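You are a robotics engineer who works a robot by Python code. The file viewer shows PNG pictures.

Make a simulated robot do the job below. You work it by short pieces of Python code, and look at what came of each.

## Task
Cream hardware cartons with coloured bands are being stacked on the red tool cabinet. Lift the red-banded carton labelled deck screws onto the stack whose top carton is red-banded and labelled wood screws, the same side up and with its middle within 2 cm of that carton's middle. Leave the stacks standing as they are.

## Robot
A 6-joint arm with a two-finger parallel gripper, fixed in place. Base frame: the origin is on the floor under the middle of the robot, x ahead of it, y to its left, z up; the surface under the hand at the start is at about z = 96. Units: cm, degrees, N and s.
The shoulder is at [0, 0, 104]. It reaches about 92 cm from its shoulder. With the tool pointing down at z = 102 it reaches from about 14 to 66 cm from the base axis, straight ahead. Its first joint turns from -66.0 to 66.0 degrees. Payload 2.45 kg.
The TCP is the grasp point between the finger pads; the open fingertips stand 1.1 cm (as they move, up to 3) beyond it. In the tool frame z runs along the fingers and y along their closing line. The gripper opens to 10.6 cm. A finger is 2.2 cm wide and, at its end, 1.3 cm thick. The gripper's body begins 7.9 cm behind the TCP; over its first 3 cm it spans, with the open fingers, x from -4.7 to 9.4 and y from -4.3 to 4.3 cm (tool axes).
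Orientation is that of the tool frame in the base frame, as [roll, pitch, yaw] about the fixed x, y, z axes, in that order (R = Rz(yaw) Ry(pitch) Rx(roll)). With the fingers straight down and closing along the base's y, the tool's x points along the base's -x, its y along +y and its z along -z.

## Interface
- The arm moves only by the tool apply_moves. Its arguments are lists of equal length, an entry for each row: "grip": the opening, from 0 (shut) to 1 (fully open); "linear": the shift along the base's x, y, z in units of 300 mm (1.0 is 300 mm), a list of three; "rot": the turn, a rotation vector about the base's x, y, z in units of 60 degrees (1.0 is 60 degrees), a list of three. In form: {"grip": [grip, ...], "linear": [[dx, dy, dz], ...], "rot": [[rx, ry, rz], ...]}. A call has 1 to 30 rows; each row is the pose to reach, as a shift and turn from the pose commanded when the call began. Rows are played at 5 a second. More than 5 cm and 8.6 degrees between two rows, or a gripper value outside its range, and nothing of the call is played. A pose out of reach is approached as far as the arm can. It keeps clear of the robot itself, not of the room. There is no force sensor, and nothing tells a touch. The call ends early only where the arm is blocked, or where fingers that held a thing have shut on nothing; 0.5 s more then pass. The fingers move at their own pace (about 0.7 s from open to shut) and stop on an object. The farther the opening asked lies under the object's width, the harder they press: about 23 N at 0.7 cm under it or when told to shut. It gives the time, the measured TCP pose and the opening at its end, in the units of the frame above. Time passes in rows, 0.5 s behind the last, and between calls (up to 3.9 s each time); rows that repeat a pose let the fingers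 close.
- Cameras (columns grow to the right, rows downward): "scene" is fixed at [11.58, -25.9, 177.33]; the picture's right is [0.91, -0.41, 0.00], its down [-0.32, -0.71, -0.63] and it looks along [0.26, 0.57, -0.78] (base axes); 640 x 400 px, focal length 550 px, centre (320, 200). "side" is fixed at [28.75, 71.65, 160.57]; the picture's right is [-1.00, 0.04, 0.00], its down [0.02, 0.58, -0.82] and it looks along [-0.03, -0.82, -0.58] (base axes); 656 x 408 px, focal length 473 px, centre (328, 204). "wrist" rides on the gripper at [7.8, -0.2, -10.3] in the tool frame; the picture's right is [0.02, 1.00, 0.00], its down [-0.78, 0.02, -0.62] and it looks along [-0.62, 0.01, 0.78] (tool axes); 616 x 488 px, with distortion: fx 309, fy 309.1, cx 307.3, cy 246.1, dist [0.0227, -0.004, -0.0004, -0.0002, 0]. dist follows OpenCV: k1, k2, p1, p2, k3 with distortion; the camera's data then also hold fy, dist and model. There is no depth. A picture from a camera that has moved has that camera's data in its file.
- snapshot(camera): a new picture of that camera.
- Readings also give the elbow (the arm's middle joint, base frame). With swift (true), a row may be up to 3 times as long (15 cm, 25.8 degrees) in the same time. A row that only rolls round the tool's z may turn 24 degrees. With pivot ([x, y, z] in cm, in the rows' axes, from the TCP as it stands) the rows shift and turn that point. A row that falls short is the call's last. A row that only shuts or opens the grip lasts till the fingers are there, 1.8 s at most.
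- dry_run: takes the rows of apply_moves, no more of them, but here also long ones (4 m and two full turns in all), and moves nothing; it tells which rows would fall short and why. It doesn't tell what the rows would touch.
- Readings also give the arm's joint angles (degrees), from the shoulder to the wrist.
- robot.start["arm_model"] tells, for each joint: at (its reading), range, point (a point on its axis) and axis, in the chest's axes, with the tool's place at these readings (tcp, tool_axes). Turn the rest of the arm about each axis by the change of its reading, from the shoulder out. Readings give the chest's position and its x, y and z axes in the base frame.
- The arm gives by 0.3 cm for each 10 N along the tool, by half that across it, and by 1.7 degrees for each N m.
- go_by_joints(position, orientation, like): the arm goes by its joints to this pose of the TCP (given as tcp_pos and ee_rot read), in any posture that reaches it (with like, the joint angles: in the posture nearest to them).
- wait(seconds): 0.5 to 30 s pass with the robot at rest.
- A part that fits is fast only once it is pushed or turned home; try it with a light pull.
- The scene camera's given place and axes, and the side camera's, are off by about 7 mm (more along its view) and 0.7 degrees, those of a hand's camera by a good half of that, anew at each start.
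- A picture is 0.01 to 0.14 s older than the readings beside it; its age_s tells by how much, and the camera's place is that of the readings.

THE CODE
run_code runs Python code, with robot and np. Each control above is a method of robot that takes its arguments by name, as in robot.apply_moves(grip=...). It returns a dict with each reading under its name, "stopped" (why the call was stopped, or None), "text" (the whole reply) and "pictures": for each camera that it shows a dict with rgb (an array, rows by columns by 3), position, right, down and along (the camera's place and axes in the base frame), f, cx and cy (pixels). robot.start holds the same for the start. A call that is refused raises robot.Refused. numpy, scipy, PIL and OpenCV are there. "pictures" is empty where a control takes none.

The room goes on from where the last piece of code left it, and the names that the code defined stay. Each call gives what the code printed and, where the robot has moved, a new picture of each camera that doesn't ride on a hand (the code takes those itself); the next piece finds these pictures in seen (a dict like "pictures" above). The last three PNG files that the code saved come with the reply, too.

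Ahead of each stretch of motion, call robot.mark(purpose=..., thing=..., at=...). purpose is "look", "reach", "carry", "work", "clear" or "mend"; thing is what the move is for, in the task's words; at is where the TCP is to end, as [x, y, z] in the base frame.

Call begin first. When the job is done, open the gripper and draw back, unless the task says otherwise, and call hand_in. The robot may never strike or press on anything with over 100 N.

Request:
begin()

```text
The code runs in /workdir/runs/start0.
time_s: 0.0
tcp_pos: [25.03, 31.6, 130.72]
ee_rot: [179.9, -0.1, 179.9]
gripper_width: 10.6
joint angles: [-51.6, 16.6, 0.0, 47.7, 0.0, 90.0, 51.6]
elbow: [5.58, 6.71, 133.99]
chest position: [0.03, -0.07, 104.04]
chest axes: [[1.0, 0.0, 0.0], [0.0, 1.0, 0.0], [0.0, 0.0, 1.0]]
at 0 s; pictures: scene, side
```

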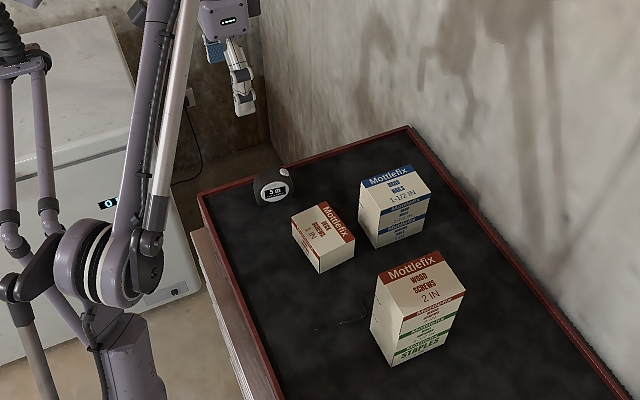

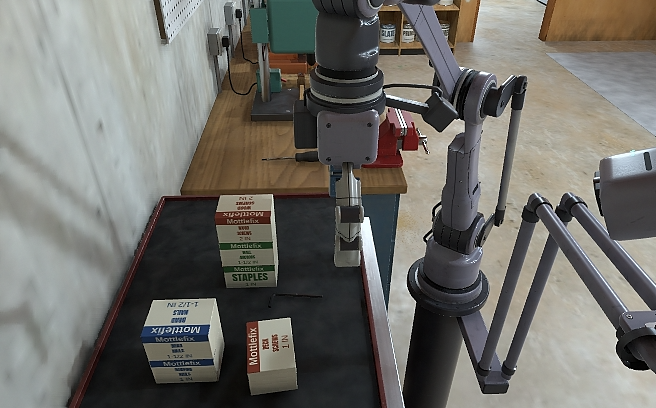

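```python
from PIL import Image
import cv2
print(robot.start.keys())
print(robot.start['arm_model'])
P=robot.start['pictures']
for k,v in P.items():
    print(k,{a:b for a,b in v.items() if a!='rgb'})
def crop(rgb,box,s,name):
    im=Image.fromarray(rgb).crop(box); im=im.resize((im.width*s,im.height*s),Image.BICUBIC); im.save(name)
crop(P['scene']['rgb'],(270,150,490,380),5,'a.png')
crop(P['side']['rgb'],(120,180,340,408),5,'b.png')
w=robot.snapshot(camera='wrist')
W0=w['pictures']['wrist']
print({a:b for a,b in W0.items() if a!='rgb'})
crop(W0['rgb'],(0,0,616,488),2,'c.png')
```

```text
dict_keys(['stopped', 'text', 'time_s', 'tcp_pos', 'ee_rot', 'gripper_width', 'joint angles', 'elbow', 'chest position', 'chest axes', 'pictures', 'arm_model'])
{'at': [-51.56, 16.64, 0.0, 47.71, 0.0, 89.98, 51.55], 'range': [[-64.0, 64.0], [-52.0, 84.0], [0.0, 0.0], [28.0, 167.0], [-164.0, 164.0], [-115.0, 115.0], [-172.0, 172.0]], 'point': [[0.0, 0.0, -11.5], [0.0, 0.0, 0.0], [1.67, 2.1, 8.97], [5.55, 7.0, 29.89], [18.8, 23.68, 49.27], [25.02, 31.51, 49.27], [25.02, 31.52, 42.87]], 'axis': [[0.0, 0.0, -1.0], [0.0, 0.0, 0.0], [0.0, 0.0, 0.0], [0.0, 0.0, 0.0], [0.6217, 0.7832, 0.0], [-0.7832, 0.6217, 0.0], [0.0002, 0.0002, -1.0]], 'slides': [False, False, False, False, False, False, False], 'tcp': [25.02, 31.52, 26.67], 'tool_axes': [[-1.0, 0.0, -0.0002], [0.0, 1.0, 0.0002], [0.0002, 0.0002, -1.0]]}
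scene {'position': array([ 11.58, -25.9 , 177.33]), 'right': array([ 0.9115, -0.4114,  0.    ]), 'down': array([-0.3205, -0.71  , -0.627 ]), 'along': array([ 0.258 ,  0.5715, -0.779 ]), 'f': 549.5, 'cx': 320.0, 'cy': 200.0, 'age_s': 0.042}
wrist {'position': array([ 17.29,  31.32, 140.96]), 'right': array([-2.060e-02,  9.998e-01,  6.000e-04]), 'down': array([0.7833, 0.0157, 0.6215]), 'along': array([ 0.6213,  0.0133, -0.7834]), 'f': 309.0, 'cx': 307.3, 'cy': 246.1, 'fy': 309.1, 'dist': array([ 0.0227, -0.004 , -0.0004, -0.0002,  0.    ]), 'model': 'radial', 'age_s': 0.033}
side {'position': array([ 28.75,  71.65, 160.57]), 'right': array([-0.9993,  0.0362,  0.    ]), 'down': array([ 0.0209,  0.5769, -0.8165]), 'along': array([-0.0296, -0.816 , -0.5773]), 'f': 473.0, 'cx': 328.0, 'cy': 204.0, 'age_s': 0.031}
{'position': array([ 17.29,  31.32, 140.96]), 'right': array([-2.060e-02,  9.998e-01,  6.000e-04]), 'down': array([0.7833, 0.0157, 0.6215]), 'along': array([ 0.6213,  0.0133, -0.7834]), 'f': 309.0, 'cx': 307.3, 'cy': 246.1, 'fy': 309.1, 'dist': array([ 0.0227, -0.004 , -0.0004, -0.0002,  0.    ]), 'model': 'radial', 'age_s': 0.033}
at 0 s; pictures: a.png, b.png, c.png
```

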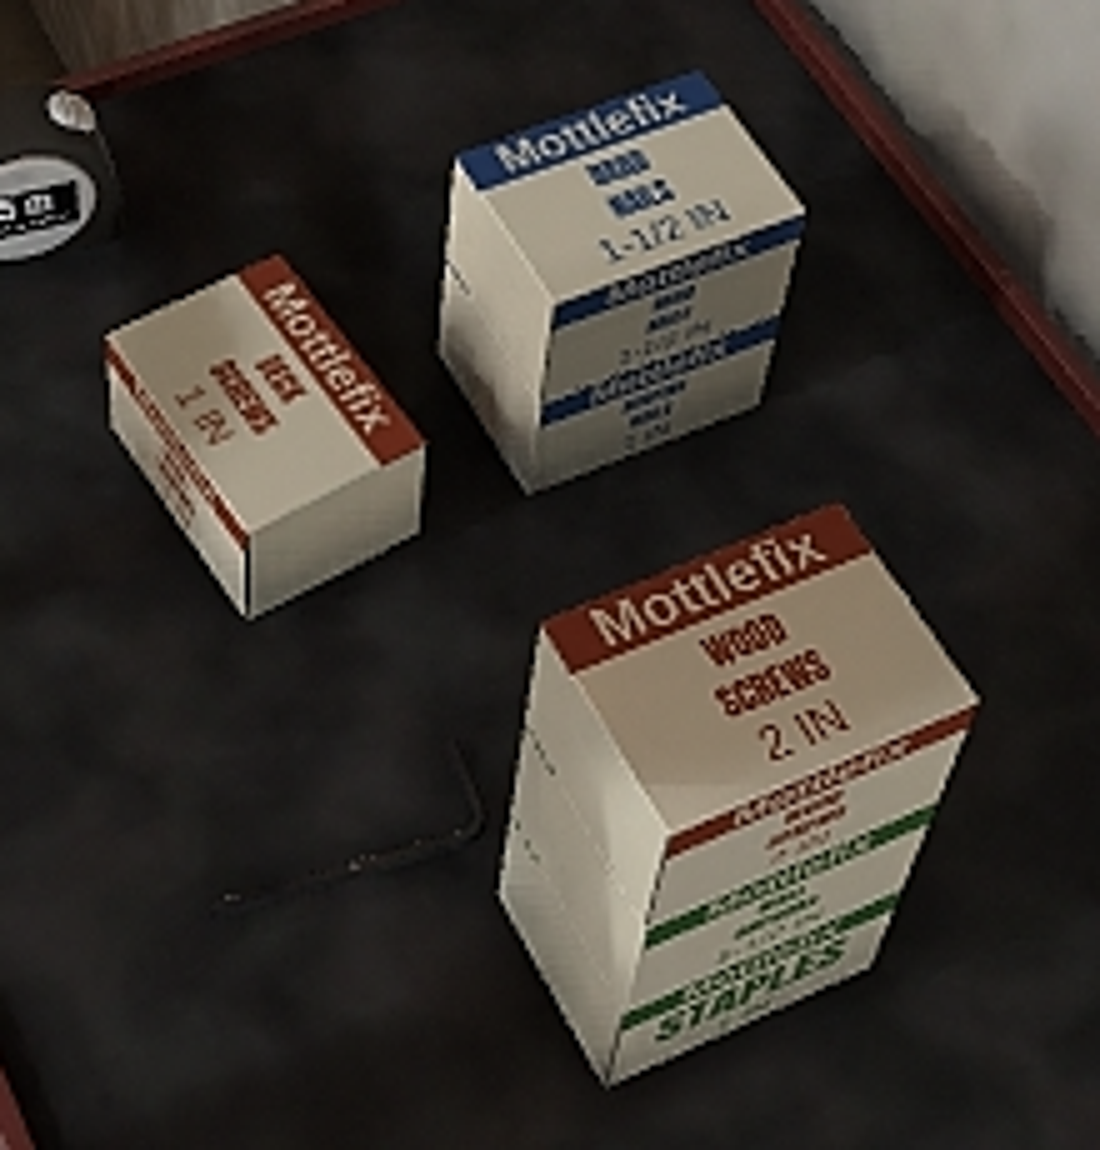

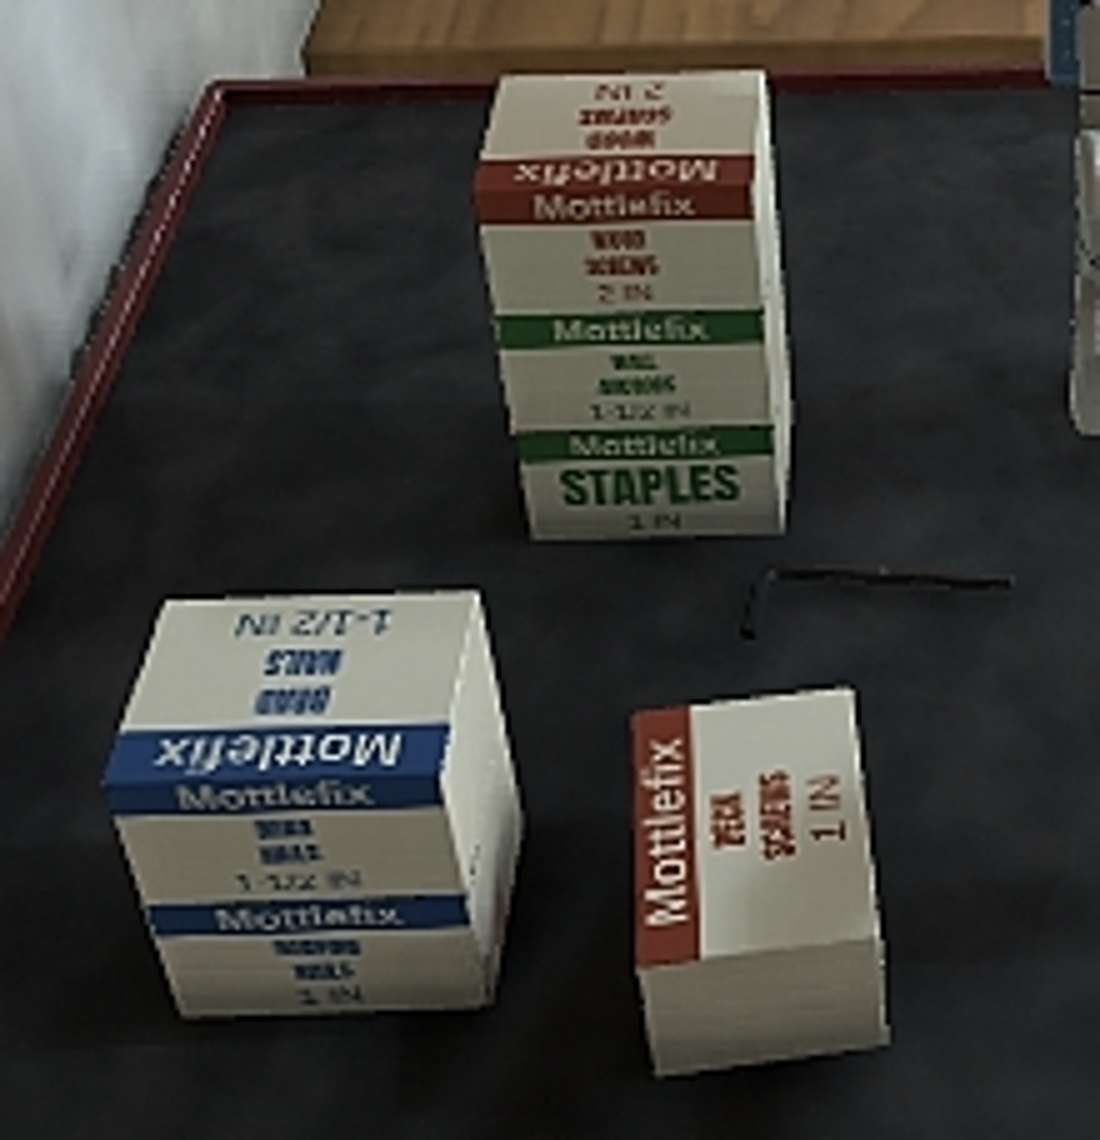

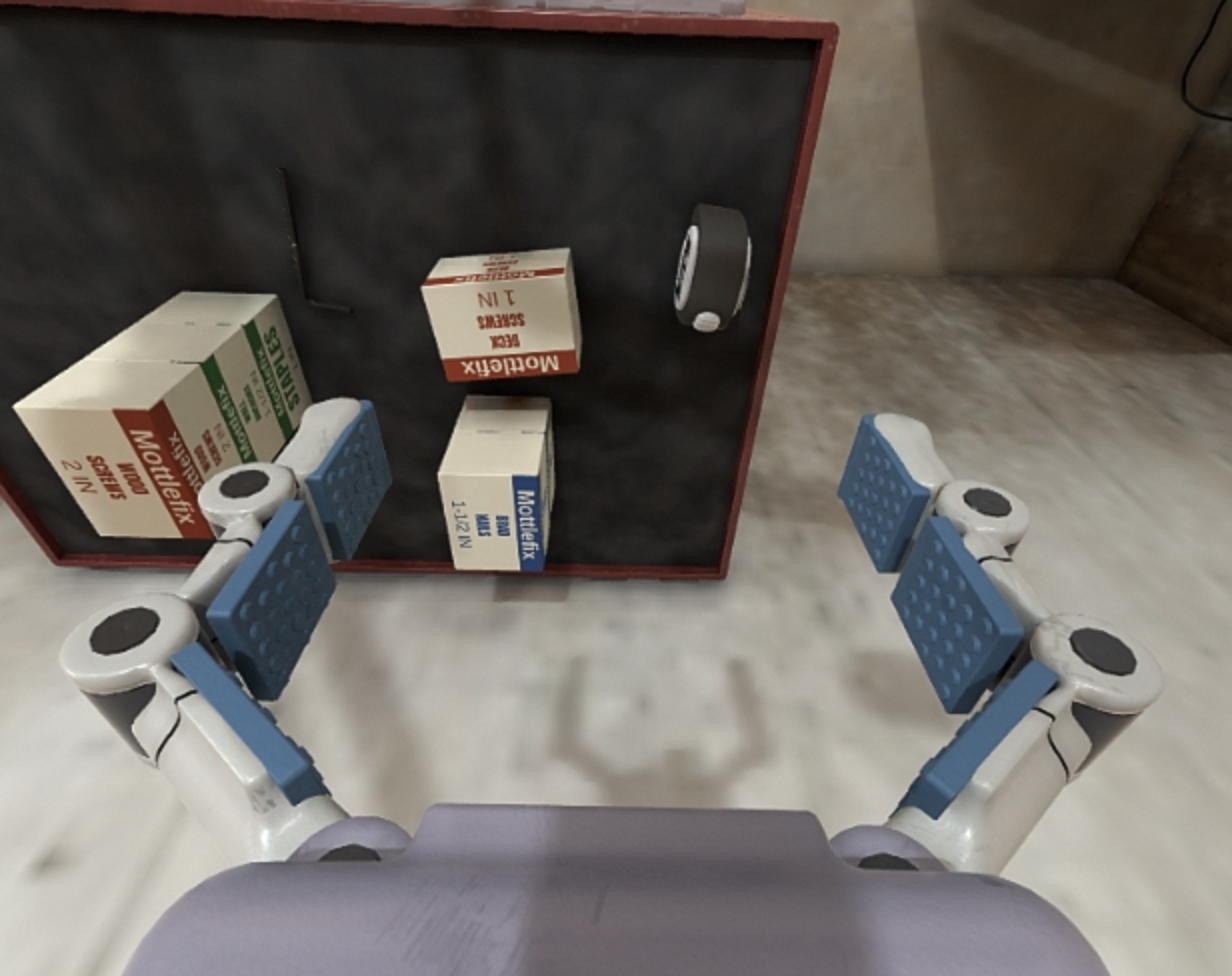

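```python
def ray(c,uv):
    u,v=uv
    if 'dist' in c:
        K=np.array([[c['f'],0,c['cx']],[0,c['fy'],c['cy']],[0,0,1]])
        x,y=cv2.undistortPoints(np.array([[[u,v]]],float),K,np.array(c['dist']))[0,0]
    else: x,y=(u-c['cx'])/c['f'],(v-c['cy'])/c['f']
    d=c['along']+x*c['right']+y*c['down']
    return np.array(c['position']),d/np.linalg.norm(d)
def tri(rs):
    A=np.zeros((3,3));b=np.zeros(3)
    for p,d in rs:
        M=np.eye(3)-np.outer(d,d);A+=M;b+=M@p
    x=np.linalg.solve(A,b)
    return x,[round(float(np.linalg.norm(np.cross(x-p,d))),2) for p,d in rs]
def onz(r,z):
    p,d=r; return p+d*(z-p[2])/d[2]
sc=lambda u,v:ray(P['scene'],(270+u/5,150+v/5))
sd=lambda u,v:ray(P['side'],(120+u/5,180+v/5))
wr=lambda u,v:ray(W0,(u/2,v/2))
pts={
'dA':[sc(279,254),sd(638,968),wr(580,373)],
'dB':[sc(428,443),sd(631,712),wr(447,382)],
'dC':[sc(248,535),sd(853,688),wr(421,286)],
'dD':[sc(104,335),sd(878,938),wr(570,268)],
'dCb':[sc(250,620),wr(441,258)],
'dDb':[sc(112,426),sd(888,1042),wr(570,248)],
'w-+':[sc(541,623),sd(753,183),wr(148,409)],
'w++':[sc(843,503),sd(475,190)],
'w+-':[sc(981,699),sd(499,74),wr(101,536)],
'w--':[sc(668,835),sd(765,71),wr(14,405)],
'wb-+':[sc(499,893),sd(783,535),wr(275,294)],
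'wb--':[sc(609,1088),wr(181,292)],
'b-+':[sc(455,154),sd(442,773),wr(540,476)],
'b++':[sc(700,70),sd(105,782),wr(544,571)],
'b+-':[sc(806,209),sd(165,599),wr(456,569)],
'b--':[sc(553,304),sd(479,590),wr(438,474)],
}
np.set_printoptions(precision=2,suppress=True)
T={}
for k,rs in pts.items():
    x,e=tri(rs);T[k]=x;print(k,x,e)
```

```text
dA [ 38.3   29.48 100.88] [0.54, 0.58, 0.19]
dB [ 39.4   19.9  100.87] [0.49, 0.68, 0.34]
dC [ 32.36  19.14 100.82] [0.47, 0.6, 0.2]
dD [ 31.19  28.78 100.75] [0.47, 0.78, 0.33]
dCb [32.01 19.19 95.56] [0.08, 0.08]
dDb [31.26 28.58 95.51] [0.55, 0.59, 0.14]
w-+ [ 35.52   6.66 111.94] [0.41, 0.72, 0.34]
w++ [ 45.24   6.73 112.02] [0.42, 0.42]
w+- [ 45.16  -0.38 111.87] [0.34, 0.76, 0.52]
w-- [ 35.53  -0.33 111.84] [0.38, 0.71, 0.36]
wb-+ [35.51  6.55 95.28] [0.42, 0.73, 0.41]
wb-- [35.18 -0.45 95.36] [0.01, 0.01]
b-+ [ 43.55  26.87 106.48] [0.44, 0.59, 0.3]
b++ [ 53.08  26.78 106.44] [0.42, 0.56, 0.4]
b+- [ 53.14  19.82 106.43] [0.42, 0.66, 0.48]
b-- [ 43.56  19.81 106.47] [0.46, 0.65, 0.33]
at 0 s; pictures: none, as the robot has not moved
```

```python
from scipy.spatial.transform import Rotation as Rr
tcp0=np.array(robot.start['tcp_pos']);R0=Rr.from_euler('xyz',robot.start['ee_rot'],degrees=True).as_matrix()
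def tool_pt(u,v,xt=1.1):
    p,d=wr(u,v);p=R0.T@(p-tcp0);d=R0.T@d
    return p+d*(xt-p[0])/d[0]
for n,(u,v) in dict(tipLin=(372,402),tipLout=(305,412),padLbase=(303,474),k1L=(245,484),k1Lout=(199,492),k2L=(125,630),k2Lout=(62,645),baseL=(350,855),
   tipRin=(864,416),tipRout=(928,425),padRbase=(930,490),k1R=(987,501),k1Rout=(1029,510),k2R=(1102,651),k2Rout=(1163,670),baseR=(890,865)).items():
    print(n,tool_pt(u,v))
crop(P['scene']['rgb'],(180,0,290,130),7,'a.png')
crop(P['side']['rgb'],(280,60,420,280),5,'b.png')
```

```text
tipLin [ 1.1  -5.17  0.99]
tipLout [ 1.1  -6.36  0.54]
padLbase [ 1.1  -5.6  -1.51]
k1L [ 1.1  -6.45 -1.82]
k1Lout [ 1.1  -7.09 -2.06]
k2L [ 1.1  -6.54 -4.95]
k2Lout [ 1.1  -7.17 -5.19]
baseL [ 1.1  -2.73 -7.65]
tipRin [1.1  5.03 0.82]
tipRout [1.1  6.23 0.52]
padRbase [ 1.1   5.42 -1.64]
k1R [ 1.1   6.28 -1.92]
k1Rout [ 1.1   6.89 -2.14]
k2R [ 1.1   6.32 -5.05]
k2Rout [ 1.1   6.92 -5.33]
baseR [ 1.1   2.59 -7.69]
at 0 s; pictures: a.png, b.png
```

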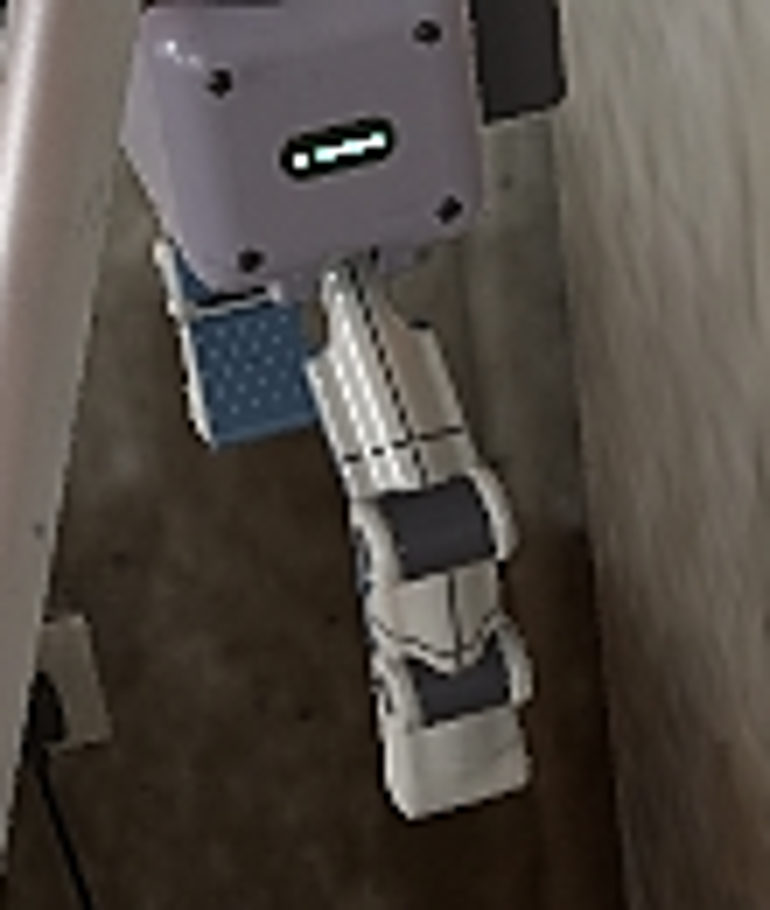

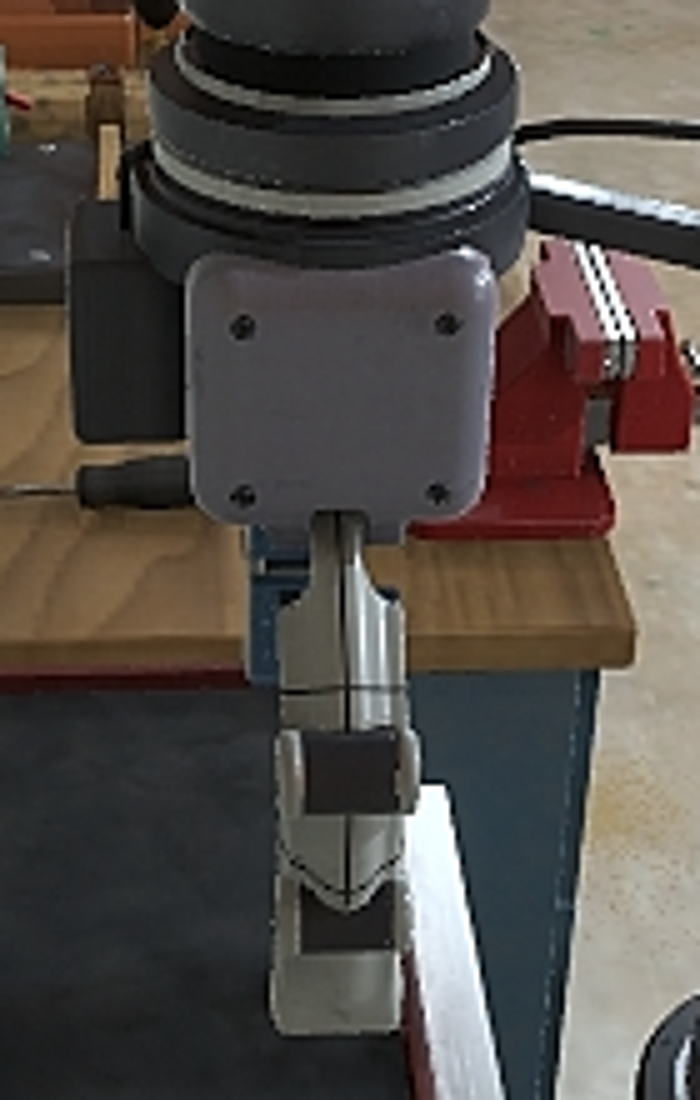

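```python
cmd=dict(p=tcp0.copy(),yaw=0.0,g=1.0)
def prof(n,a=0.3):
    t=np.linspace(0,1,2001);v=np.minimum(1,np.minimum(t,1-t)/a);v=np.sin(v*np.pi/2);s=np.cumsum(v);s/=s[-1]
    return np.interp(np.arange(1,n+1)/n,t,s)
def rows_from(ps,ys,gs):
    return dict(grip=[float(g) for g in gs],linear=[((np.array(p)-cmd['p'])/30).tolist() for p in ps],rot=[[0,0,float((y-cmd['yaw'])/60)] for y in ys])
def line(p,yaw,g,n):
    s=prof(n);p=np.array(p,float)
    return [cmd['p']+(p-cmd['p'])*k for k in s],[cmd['yaw']+(yaw-cmd['yaw'])*k for k in s],[cmd['g']+(g-cmd['g'])*k for k in s]
def play(ps,ys,gs):
    r=robot.apply_moves(**rows_from(ps,ys,gs))
    cmd.update(p=np.array(ps[-1]),yaw=ys[-1],g=gs[-1]);print(r['text']);return r
dc=np.mean([T[k] for k in ['dA','dB','dC','dD']],0);print(dc)
L=line([35.3,24.3,111.5],-83.6,0.88,14)
d=robot.dry_run(**rows_from(*L));print(d['text'])
```

```text
[ 35.31  24.32 100.83]
every row is in reach
at 0 s; pictures: scene, side
```

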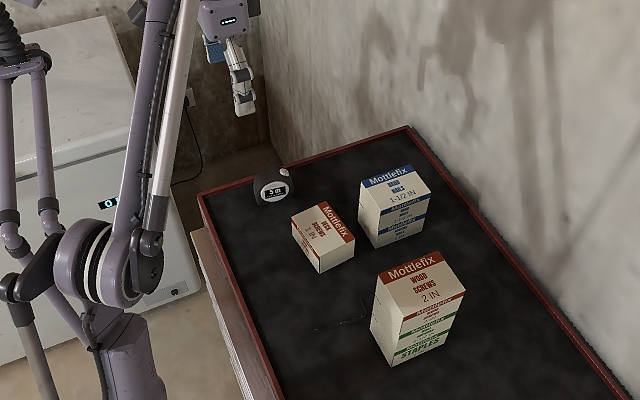

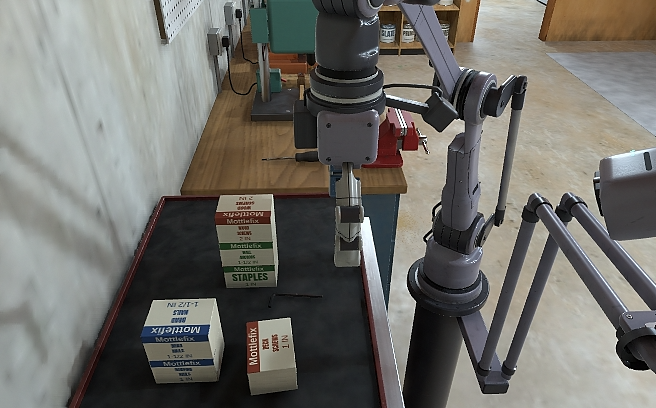

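```python
robot.mark(purpose='reach',thing='red-banded carton labelled deck screws',at=[35.3,24.3,99.8])
r=play(*L)
W1=robot.snapshot(camera='wrist')['pictures']['wrist']
def proj(c,x):
    d=np.array(x)-c['position'];q=np.array([d@c['right'],d@c['down'],d@c['along']])
    if 'dist' in c:
        K=np.array([[c['f'],0,c['cx']],[0,c['fy'],c['cy']],[0,0,1]])
        return cv2.projectPoints(q[None],np.zeros(3),np.zeros(3),K,np.array(c['dist']))[0][0,0]
    return np.array([c['cx']+c['f']*q[0]/q[2],c['cy']+c['f']*q[1]/q[2]])
for k in T: print(k,proj(W1,T[k])*2)
crop(W1['rgb'],(0,0,616,488),2,'c.png')
```

```text
time_s: 3.2
tcp_pos: [35.31, 24.29, 111.51]
ee_rot: [-179.7, 0.0, 96.5]
gripper_width: 9.27
joint angles: [-34.4, 7.6, 0.0, 91.7, 0.1, 90.2, 117.9]
elbow: [3.35, 2.54, 134.96]
joints allow a turn about the tool's z of: [50.0, -290.0]
chest position: [0.03, -0.07, 104.04]
chest axes: [[1.0, 0.0, 0.0], [0.0, 1.0, 0.0], [0.0, 0.0, 1.0]]
dA [740.75 130.98]
dB [704.   414.98]
dC [522.91 409.66]
dD [496.51 119.45]
dCb [529.11 348.29]
dDb [520.82 103.68]
w-+ [556.78 857.09]
w++ [808.06 874.54]
w+- [755.35 933.59]
w-- [544.84 920.86]
wb-+ [578.55 550.61]
wb-- [562.9  627.43]
b-+ [949.19 315.3 ]
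b++ [1291.84  362.65]
b+- [1122.84  550.77]
b-- [846.97 521.92]
at 3 s; pictures: scene, side, c.png
```

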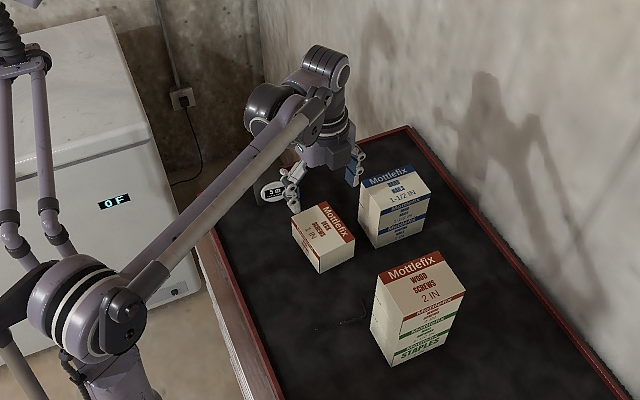

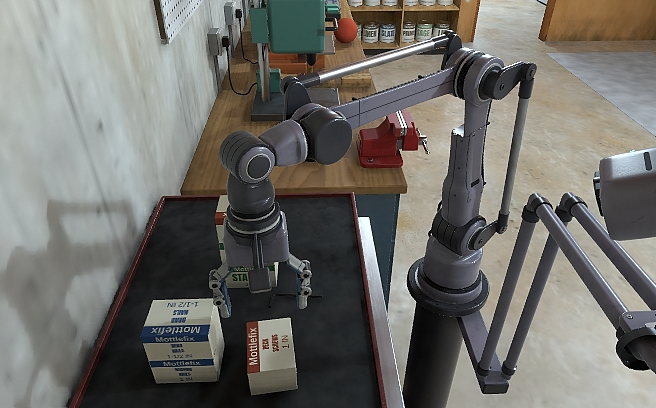

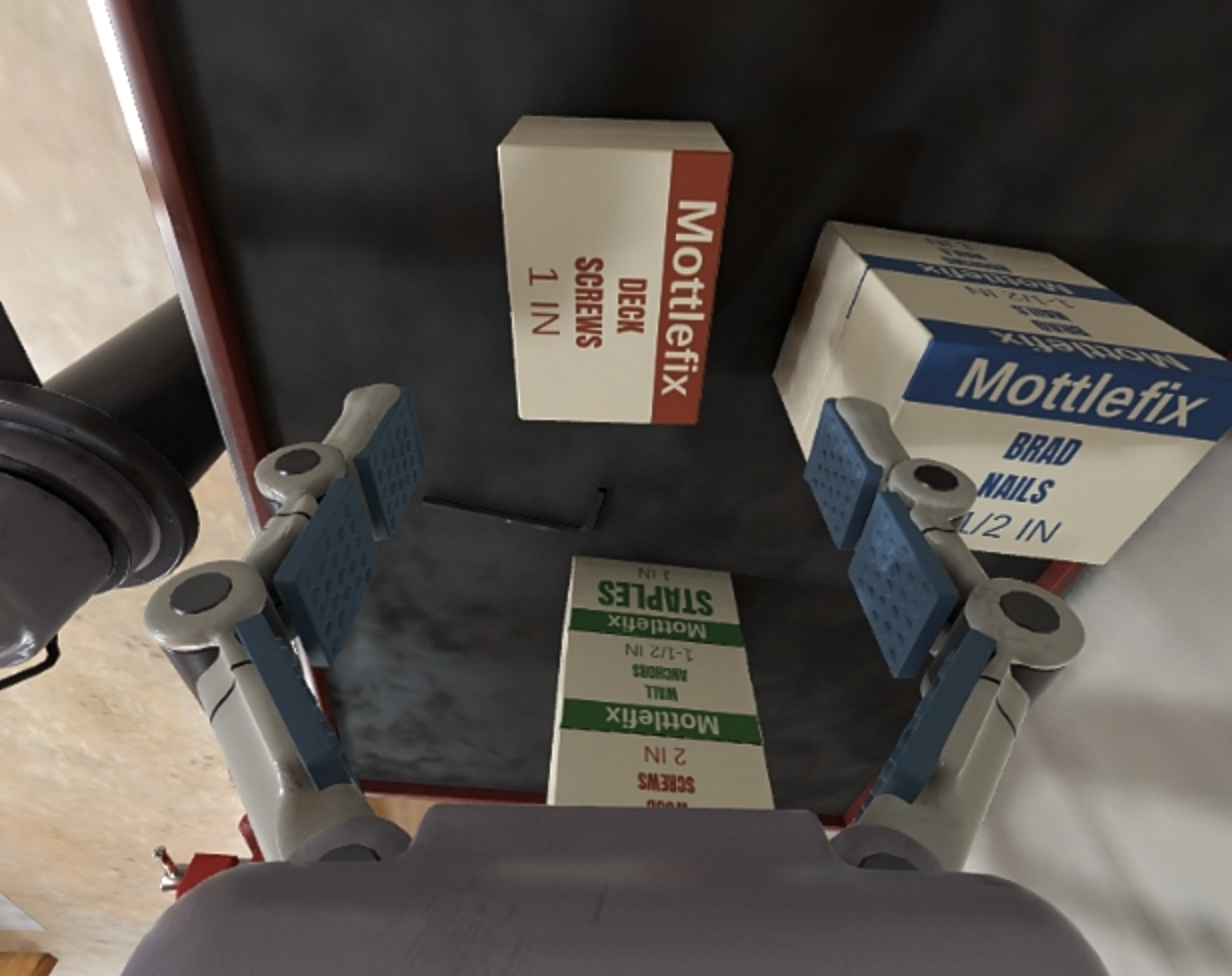

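```python
from scipy.optimize import least_squares
R1=Rr.from_euler('xyz',r['ee_rot'],degrees=True).as_matrix()
S=lambda u,v:('scene',(270+u/5,150+v/5));D=lambda u,v:('side',(120+u/5,180+v/5));A0=lambda u,v:('w0',(u/2,v/2));A1=lambda u,v:('w1',(u/2,v/2))
obs={
'dA':[S(279,254),D(638,968),A0(580,373),A1(733,153)],
'dB':[S(428,443),D(631,712),A0(447,382),A1(697,425)],
'dC':[S(248,535),D(853,688),A0(421,286),A1(519,419)],
'dD':[S(104,335),D(878,938),A0(570,268),A1(497,144)],
'dCb':[S(250,620),A0(441,258)],
'dDb':[S(112,426),D(888,1042),A0(570,248),A1(522,116)],
'dAb':[D(657,1077),A1(712,122)],
'w-+':[S(541,623),D(753,183),A0(148,409)],
'w++':[S(843,503),D(475,190)],
'w+-':[S(981,699),D(499,74),A0(101,536)],
'w--':[S(668,835),D(765,71),A0(14,405)],
'wb-+':[S(499,893),D(783,535),A0(275,294),A1(574,557)],
'wb++':[D(533,540),A1(730,573)],
'wb--':[S(609,1088),A0(181,292)],
'b-+':[S(455,154),D(442,773),A0(540,476),A1(934,339)],
'b++':[S(700,70),D(105,782),A0(544,571)],
'b+-':[S(806,209),D(165,599),A0(456,569),A1(1106,564)],
'b--':[S(553,304),D(479,590),A0(438,474)],
'bb-+':[S(440,355),D(494,1005),A0(551,398),A1(829,221)],
}
cams=dict(scene=P['scene'],side=P['side'],w0=W0,w1=W1)
def adj(c,e):
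    M=np.stack([c['right'],c['down'],c['along']],1);M2=M@Rr.from_rotvec(np.radians(e[3:])).as_matrix()
    o=dict(c);o.update(position=c['position']+M@e[:3],right=M2[:,0],down=M2[:,1],along=M2[:,2]);return o
keys=list(obs)
X0=np.array([tri([ray(cams[c],uv) for c,uv in obs[k]])[0] for k in keys])
idx=dict(scene=0,side=1,w0=2,w1=2)
sig=np.array([[.5,.5,.8,.5,.5,.5]]*2+[[.3,.3,.4,.3,.3,.3]])
def res(x):
    E=x[:18].reshape(3,6);X=x[18:].reshape(-1,3);C={n:adj(c,E[idx[n]]) for n,c in cams.items()}
    o=[(E/sig).ravel()]
    for k,p in zip(keys,X):
        for c,uv in obs[k]: o.append((proj(C[c],p)-uv)/0.7)
    return np.concatenate(o)
s=least_squares(res,np.r_[np.zeros(18),X0.ravel()],loss='soft_l1')
E=s.x[:18].reshape(3,6);print(E,np.sqrt(np.mean(s.fun**2)))
B=dict(zip(keys,s.x[18:].reshape(-1,3)))
for k in B:print(k,B[k])
dc=np.mean([B[k] for k in ['dA','dB','dC','dD']],0);wc=np.mean([B[k] for k in ['w-+','w++','w+-','w--']],0);print(dc,wc)
v=B['dA']-B['dB']+B['dD']-B['dC'];print(np.degrees(np.arctan2(v[1],v[0])))
v=B['w++']-B['w-+']+B['w+-']-B['w--'];print(np.degrees(np.arctan2(v[1],v[0])))
```

```text
[[ 0.03  0.18  0.34  0.01  0.27  0.25]
 [ 0.23 -0.13  0.44  0.06  0.48  0.15]
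 [-0.05 -0.07 -0.33 -0.22 -0.07 -0.38]] 0.5557671573975659
dA [ 38.06  29.08 101.09]
dB [ 39.14  19.57 101.09]
dC [ 32.11  18.83 101.07]
dD [ 31.04  28.32 100.97]
dCb [32.2  18.87 95.56]
dDb [31.11 28.3  95.71]
dAb [38.02 29.11 95.69]
w-+ [ 35.24   6.38 112.14]
w++ [ 44.75   6.24 112.21]
w+- [ 44.78  -0.64 112.17]
w-- [ 35.21  -0.57 112.12]
wb-+ [35.2   6.25 95.71]
wb++ [44.72  6.19 95.57]
wb-- [35.28 -0.76 95.65]
b-+ [ 43.32  26.46 106.69]
b++ [ 52.79  26.37 106.66]
b+- [ 52.84  19.45 106.65]
b-- [ 43.3   19.45 106.68]
bb-+ [43.45 26.39 95.58]
[ 35.09  23.95 101.06] [ 39.99   2.85 112.16]
96.46154290981032
-0.662921771118668
at 3 s; pictures: none, as the robot has not moved
```

```python
robot.mark(purpose='reach',thing='red-banded carton labelled deck screws',at=[35.1,23.95,99.9])
ps,ys,gs=line([35.1,23.95,99.9],-83.6,0.88,8)
ps+= [ps[-1]]*2; ys+=[ys[-1]]*2; gs+=[0.88,0.55]
r=play(ps,ys,gs)
W2=robot.snapshot(camera='wrist')['pictures']['wrist']
crop(W2['rgb'],(0,0,616,488),2,'c.png')
```

```text
time_s: 5.9
tcp_pos: [35.01, 23.99, 99.9]
ee_rot: [-179.8, 0.0, 96.6]
gripper_width: 7.03
joint angles: [-34.4, 11.9, 0.0, 114.9, 0.1, 90.2, 117.7]
elbow: [5.24, 3.62, 134.35]
joints allow a turn about the tool's z of: [50.0, -290.0]
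chest position: [0.03, -0.07, 104.04]
chest axes: [[1.0, 0.0, 0.0], [0.0, 1.0, 0.0], [0.0, 0.0, 1.0]]
at 6 s; pictures: scene, side, c.png
```

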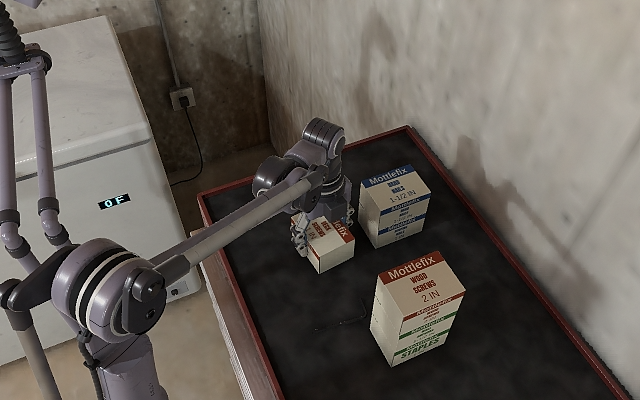

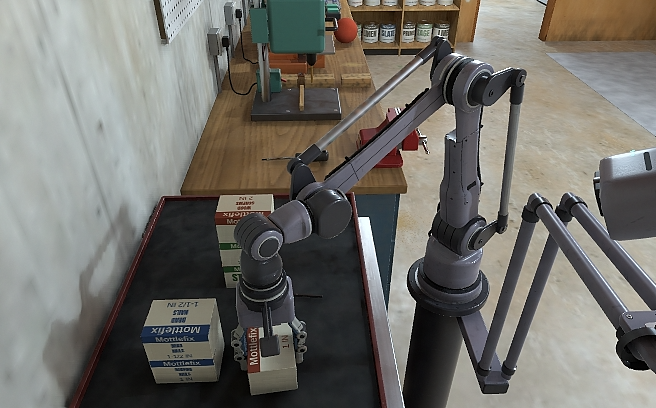

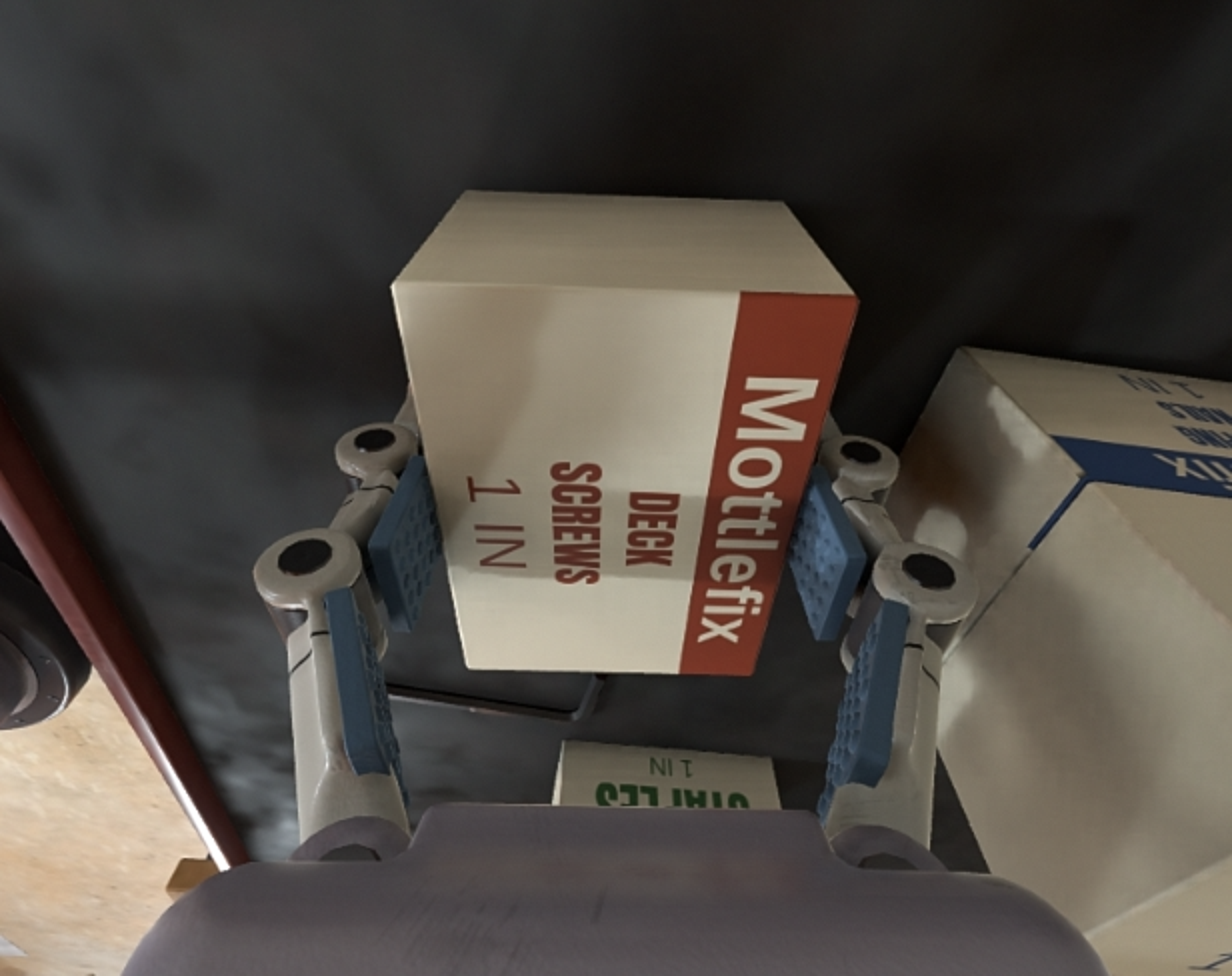

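```python
N=24
def seg(a,b):
    return np.r_[np.zeros(a),prof(b-a,0.4),np.ones(N-b)]
p0=cmd['p'].copy();tgt=np.array([40.0,2.85])
z=p0[2]+(121.3-p0[2])*seg(0,13)-2.3*seg(17,24)
k=seg(6,23);ky=seg(7,23)
ps=[np.r_[p0[:2]+(tgt-p0[:2])*k[i],z[i]] for i in range(N)]
ys=list(-83.6+83.0*ky);gs=[0.55]*N
for p,y in zip(ps,ys):print(p,round(y,1))
d=robot.dry_run(**rows_from(ps,ys,gs));print(d['text'])
if 'every row is in reach' in d['text']:
    robot.mark(purpose='carry',thing='deck screws carton onto the wood screws stack',at=[40.0,2.85,116.4])
    r=play(ps,ys,gs)
    W3=robot.snapshot(camera='wrist')['pictures']['wrist']
    crop(W3['rgb'],(0,0,616,488),2,'c.png')
    S3=robot.snapshot(camera='scene')['pictures']['scene'];D3=robot.snapshot(camera='side')['pictures']['side']
    crop(S3['rgb'],(330,180,510,380),5,'a.png');crop(D3['rgb'],(170,110,330,300),5,'b.png')
```

```text
[ 35.1   23.95 100.25] -83.6
[ 35.1   23.95 101.26] -83.6
[ 35.1   23.95 102.85] -83.6
[ 35.1   23.95 104.87] -83.6
[ 35.1   23.95 107.13] -83.6
[ 35.1   23.95 109.45] -83.6
[ 35.15  23.75 111.77] -83.6
[ 35.29  23.15 114.09] -82.7
[ 35.51  22.2  116.35] -80.1
[ 35.8   20.93 118.36] -75.9
[ 36.15  19.43 119.94] -70.3
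[ 36.54  17.76 120.95] -63.8
[ 36.94  16.02 121.3 ] -56.7
[ 37.35  14.27 121.3 ] -49.4
[ 37.75  12.52 121.3 ] -42.1
[ 38.16  10.77 121.3 ] -34.8
[ 38.57   9.03 121.3 ] -27.4
[ 38.95   7.36 121.17] -20.3
[ 39.3    5.85 120.83] -13.8
[ 39.6    4.59 120.38] -8.3
[ 39.82   3.64 119.92] -4.1
[ 39.95   3.05 119.47] -1.5
[ 40.     2.85 119.13] -0.6
[ 40.     2.85 119.  ] -0.6
every row is in reach
time_s: 8.3
tcp_pos: [35.74, 20.08, 118.83]
ee_rot: [-179.9, -0.1, 105.9]
gripper_width: 5.8
joint angles: [-29.4, 5.5, 0.0, 77.3, 0.1, 90.0, 103.5]
elbow: [2.68, 1.53, 135.11]
joints allow a turn about the tool's z of: [60.0, -270.0]
chest position: [0.03, -0.07, 104.04]
chest axes: [[1.0, 0.0, 0.0], [0.0, 1.0, 0.0], [0.0, 0.0, 1.0]]
stopped in row 11: the held thing left the tool; the commanded pose is now the measured one
at 8 s; pictures: scene, side, c.png, a.png, b.png
```

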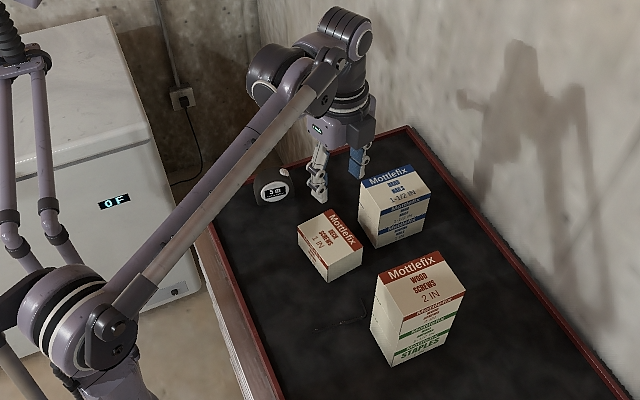

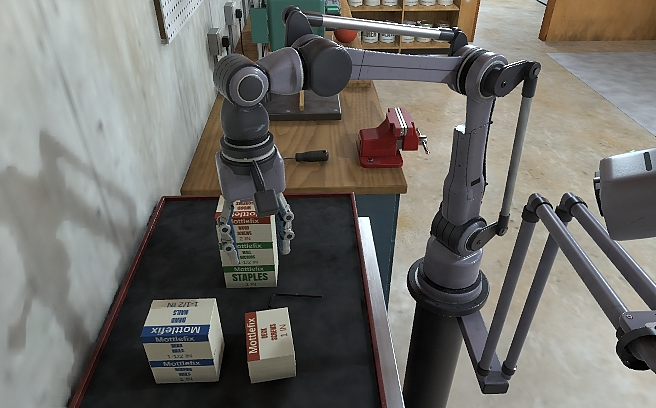

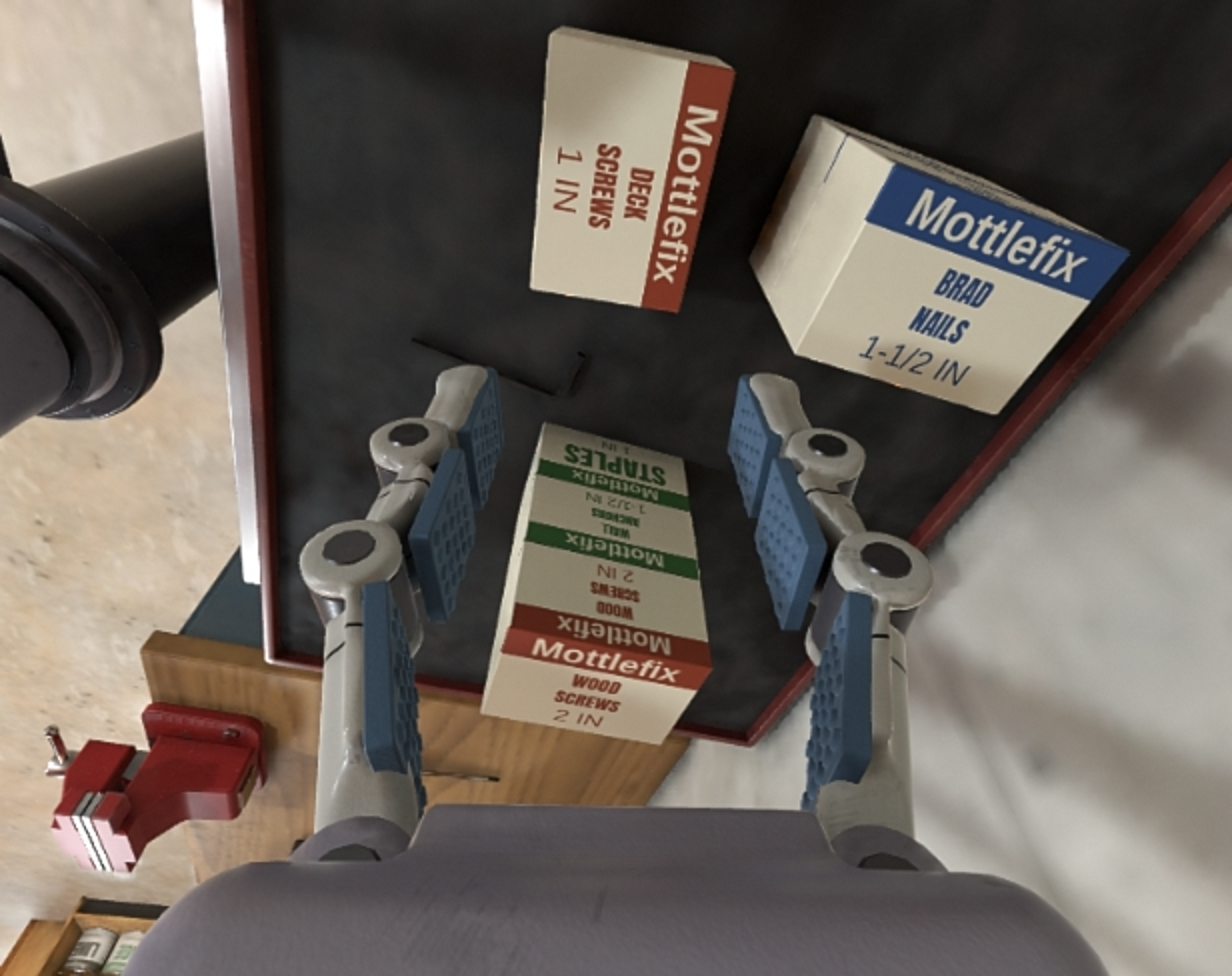

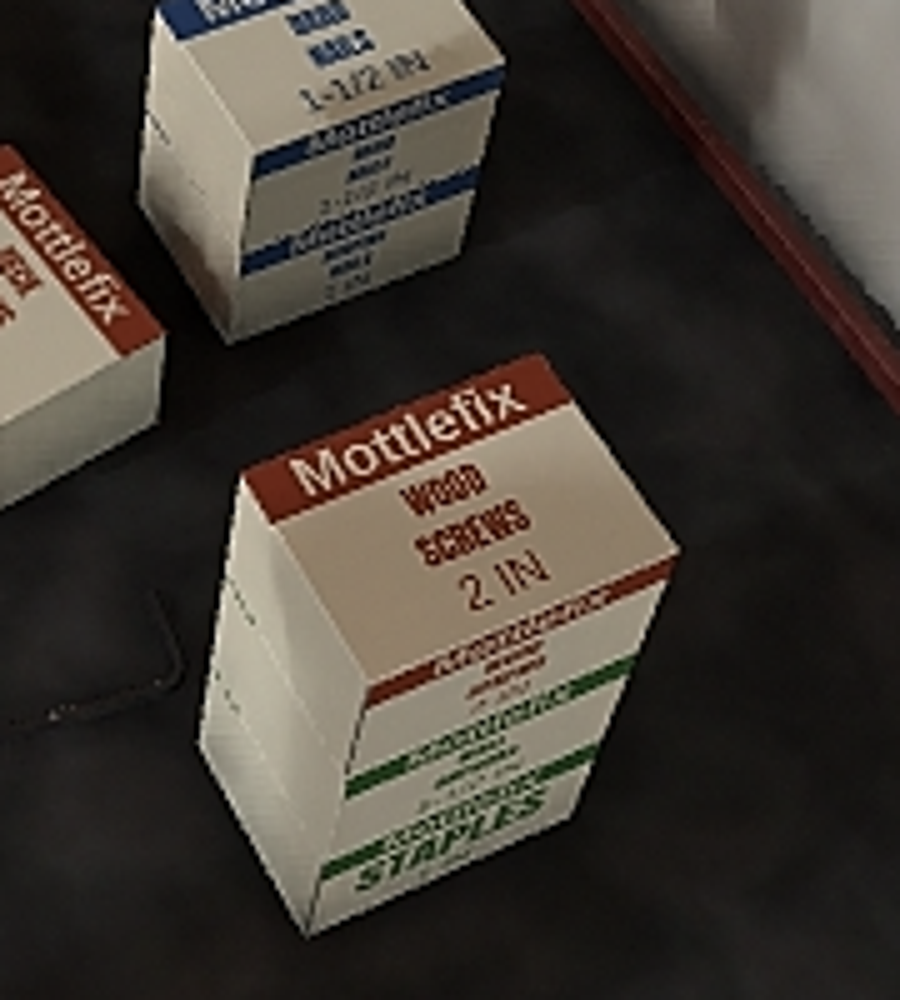

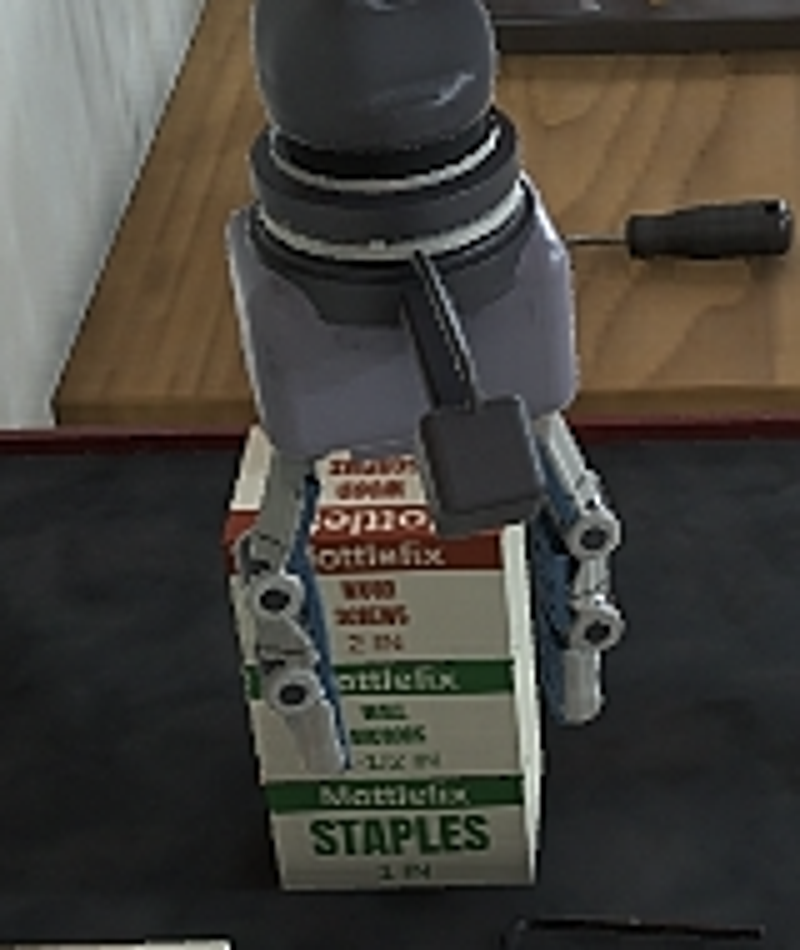

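```python
print(r['tcp_pos'],r['ee_rot'])
cmd.update(p=np.array(r['tcp_pos']),yaw=r['ee_rot'][2]-180.1,g=0.55)
W3a=adj(W3,E[2]);W2a=adj(W2,E[2])
n={k:onz(ray(W3a,(u/2,v/2)),101.07) for k,(u,v) in dict(A=(736,69),B=(679,313),C=(530,288),D=(549,35)).items()}
for k in n:print(k,n[k])
dc2=np.mean(list(n.values()),0);v=n['A']-n['B']+n['D']-n['C'];print(dc2,np.degrees(np.arctan2(v[1],v[0])),np.linalg.norm(v)/2,np.linalg.norm(n['A']-n['D']))
for k,(u,v) in {'w-+':(508,628),'w++':(712,668),'w+-':(660,744),'w--':(480,712)}.items():print(k,onz(ray(W3a,(u/2,v/2)),112.16),B[k])
for k,(u,v) in {'b-+':(895,165),'b++':(1130,252),'b+-':(997,415),'b--':(795,353)}.items():print(k,onz(ray(W3a,(u/2,v/2)),106.67),B[k])
print('in grip')
for k,(u,v) in dict(A=(859,297),B=(752,676),C=(467,668),D=(390,283)).items():print(k,onz(ray(W2a,(u/2,v/2)),101.07))
for nme,(u,v) in dict(k1L=(374,440),k1R=(862,451),k2L=(305,555),k2R=(928,570)).items():print(nme,tool_pt(u,v))
print('now')
for nme,(u,v) in dict(k1L=(408,434),k1R=(827,445),k2L=(348,547),k2R=(885,560),tipL=(495,369),tipR=(741,377)).items():print(nme,tool_pt(u,v))
crop(W2['rgb'],(110,160,260,340),6,'a.png');crop(W2['rgb'],(360,160,510,340),6,'b.png')
crop(S3['rgb'],(270,120,420,300),6,'c.png')
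```

```text
[35.74, 20.08, 118.83] [-179.9, -0.1, 105.9]
A [ 38.28  26.98 101.07]
B [ 39.69  17.48 101.07]
C [ 32.67  16.51 101.07]
D [ 31.32  25.85 101.07]
[ 35.49  21.7  101.07] 98.32524969132166 9.52265327904433 7.047605119749465
w-+ [ 35.29   6.05 112.16] [ 35.24   6.38 112.14]
w++ [ 44.8    6.11 112.16] [ 44.75   6.24 112.21]
w+- [ 44.79  -0.81 112.16] [ 44.78  -0.64 112.17]
w-- [ 35.25  -0.73 112.16] [ 35.21  -0.57 112.12]
b-+ [ 43.37  26.31 106.67] [ 43.32  26.46 106.69]
b++ [ 52.83  26.32 106.67] [ 52.79  26.37 106.66]
b+- [ 52.9   19.33 106.67] [ 52.84  19.45 106.65]
b-- [ 43.43  19.35 106.67] [ 43.3   19.45 106.68]
in grip
A [ 37.96  28.94 101.07]
B [ 39.06  19.37 101.07]
C [ 32.04  18.62 101.07]
D [ 30.95  28.13 101.07]
k1L [ 1.1  -4.7  -0.41]
k1R [ 1.1   4.59 -0.46]
k2L [ 1.1  -4.79 -3.51]
k2R [ 1.1   4.6  -3.61]
now
k1L [ 1.1  -4.13 -0.18]
k1R [ 1.1   3.97 -0.28]
k2L [ 1.1  -4.21 -3.33]
k2R [ 1.1   4.02 -3.41]
tipL [ 1.1  -2.87  2.57]
tipR [1.1  2.74 2.43]
at 8 s; pictures: a.png, b.png, c.png
```

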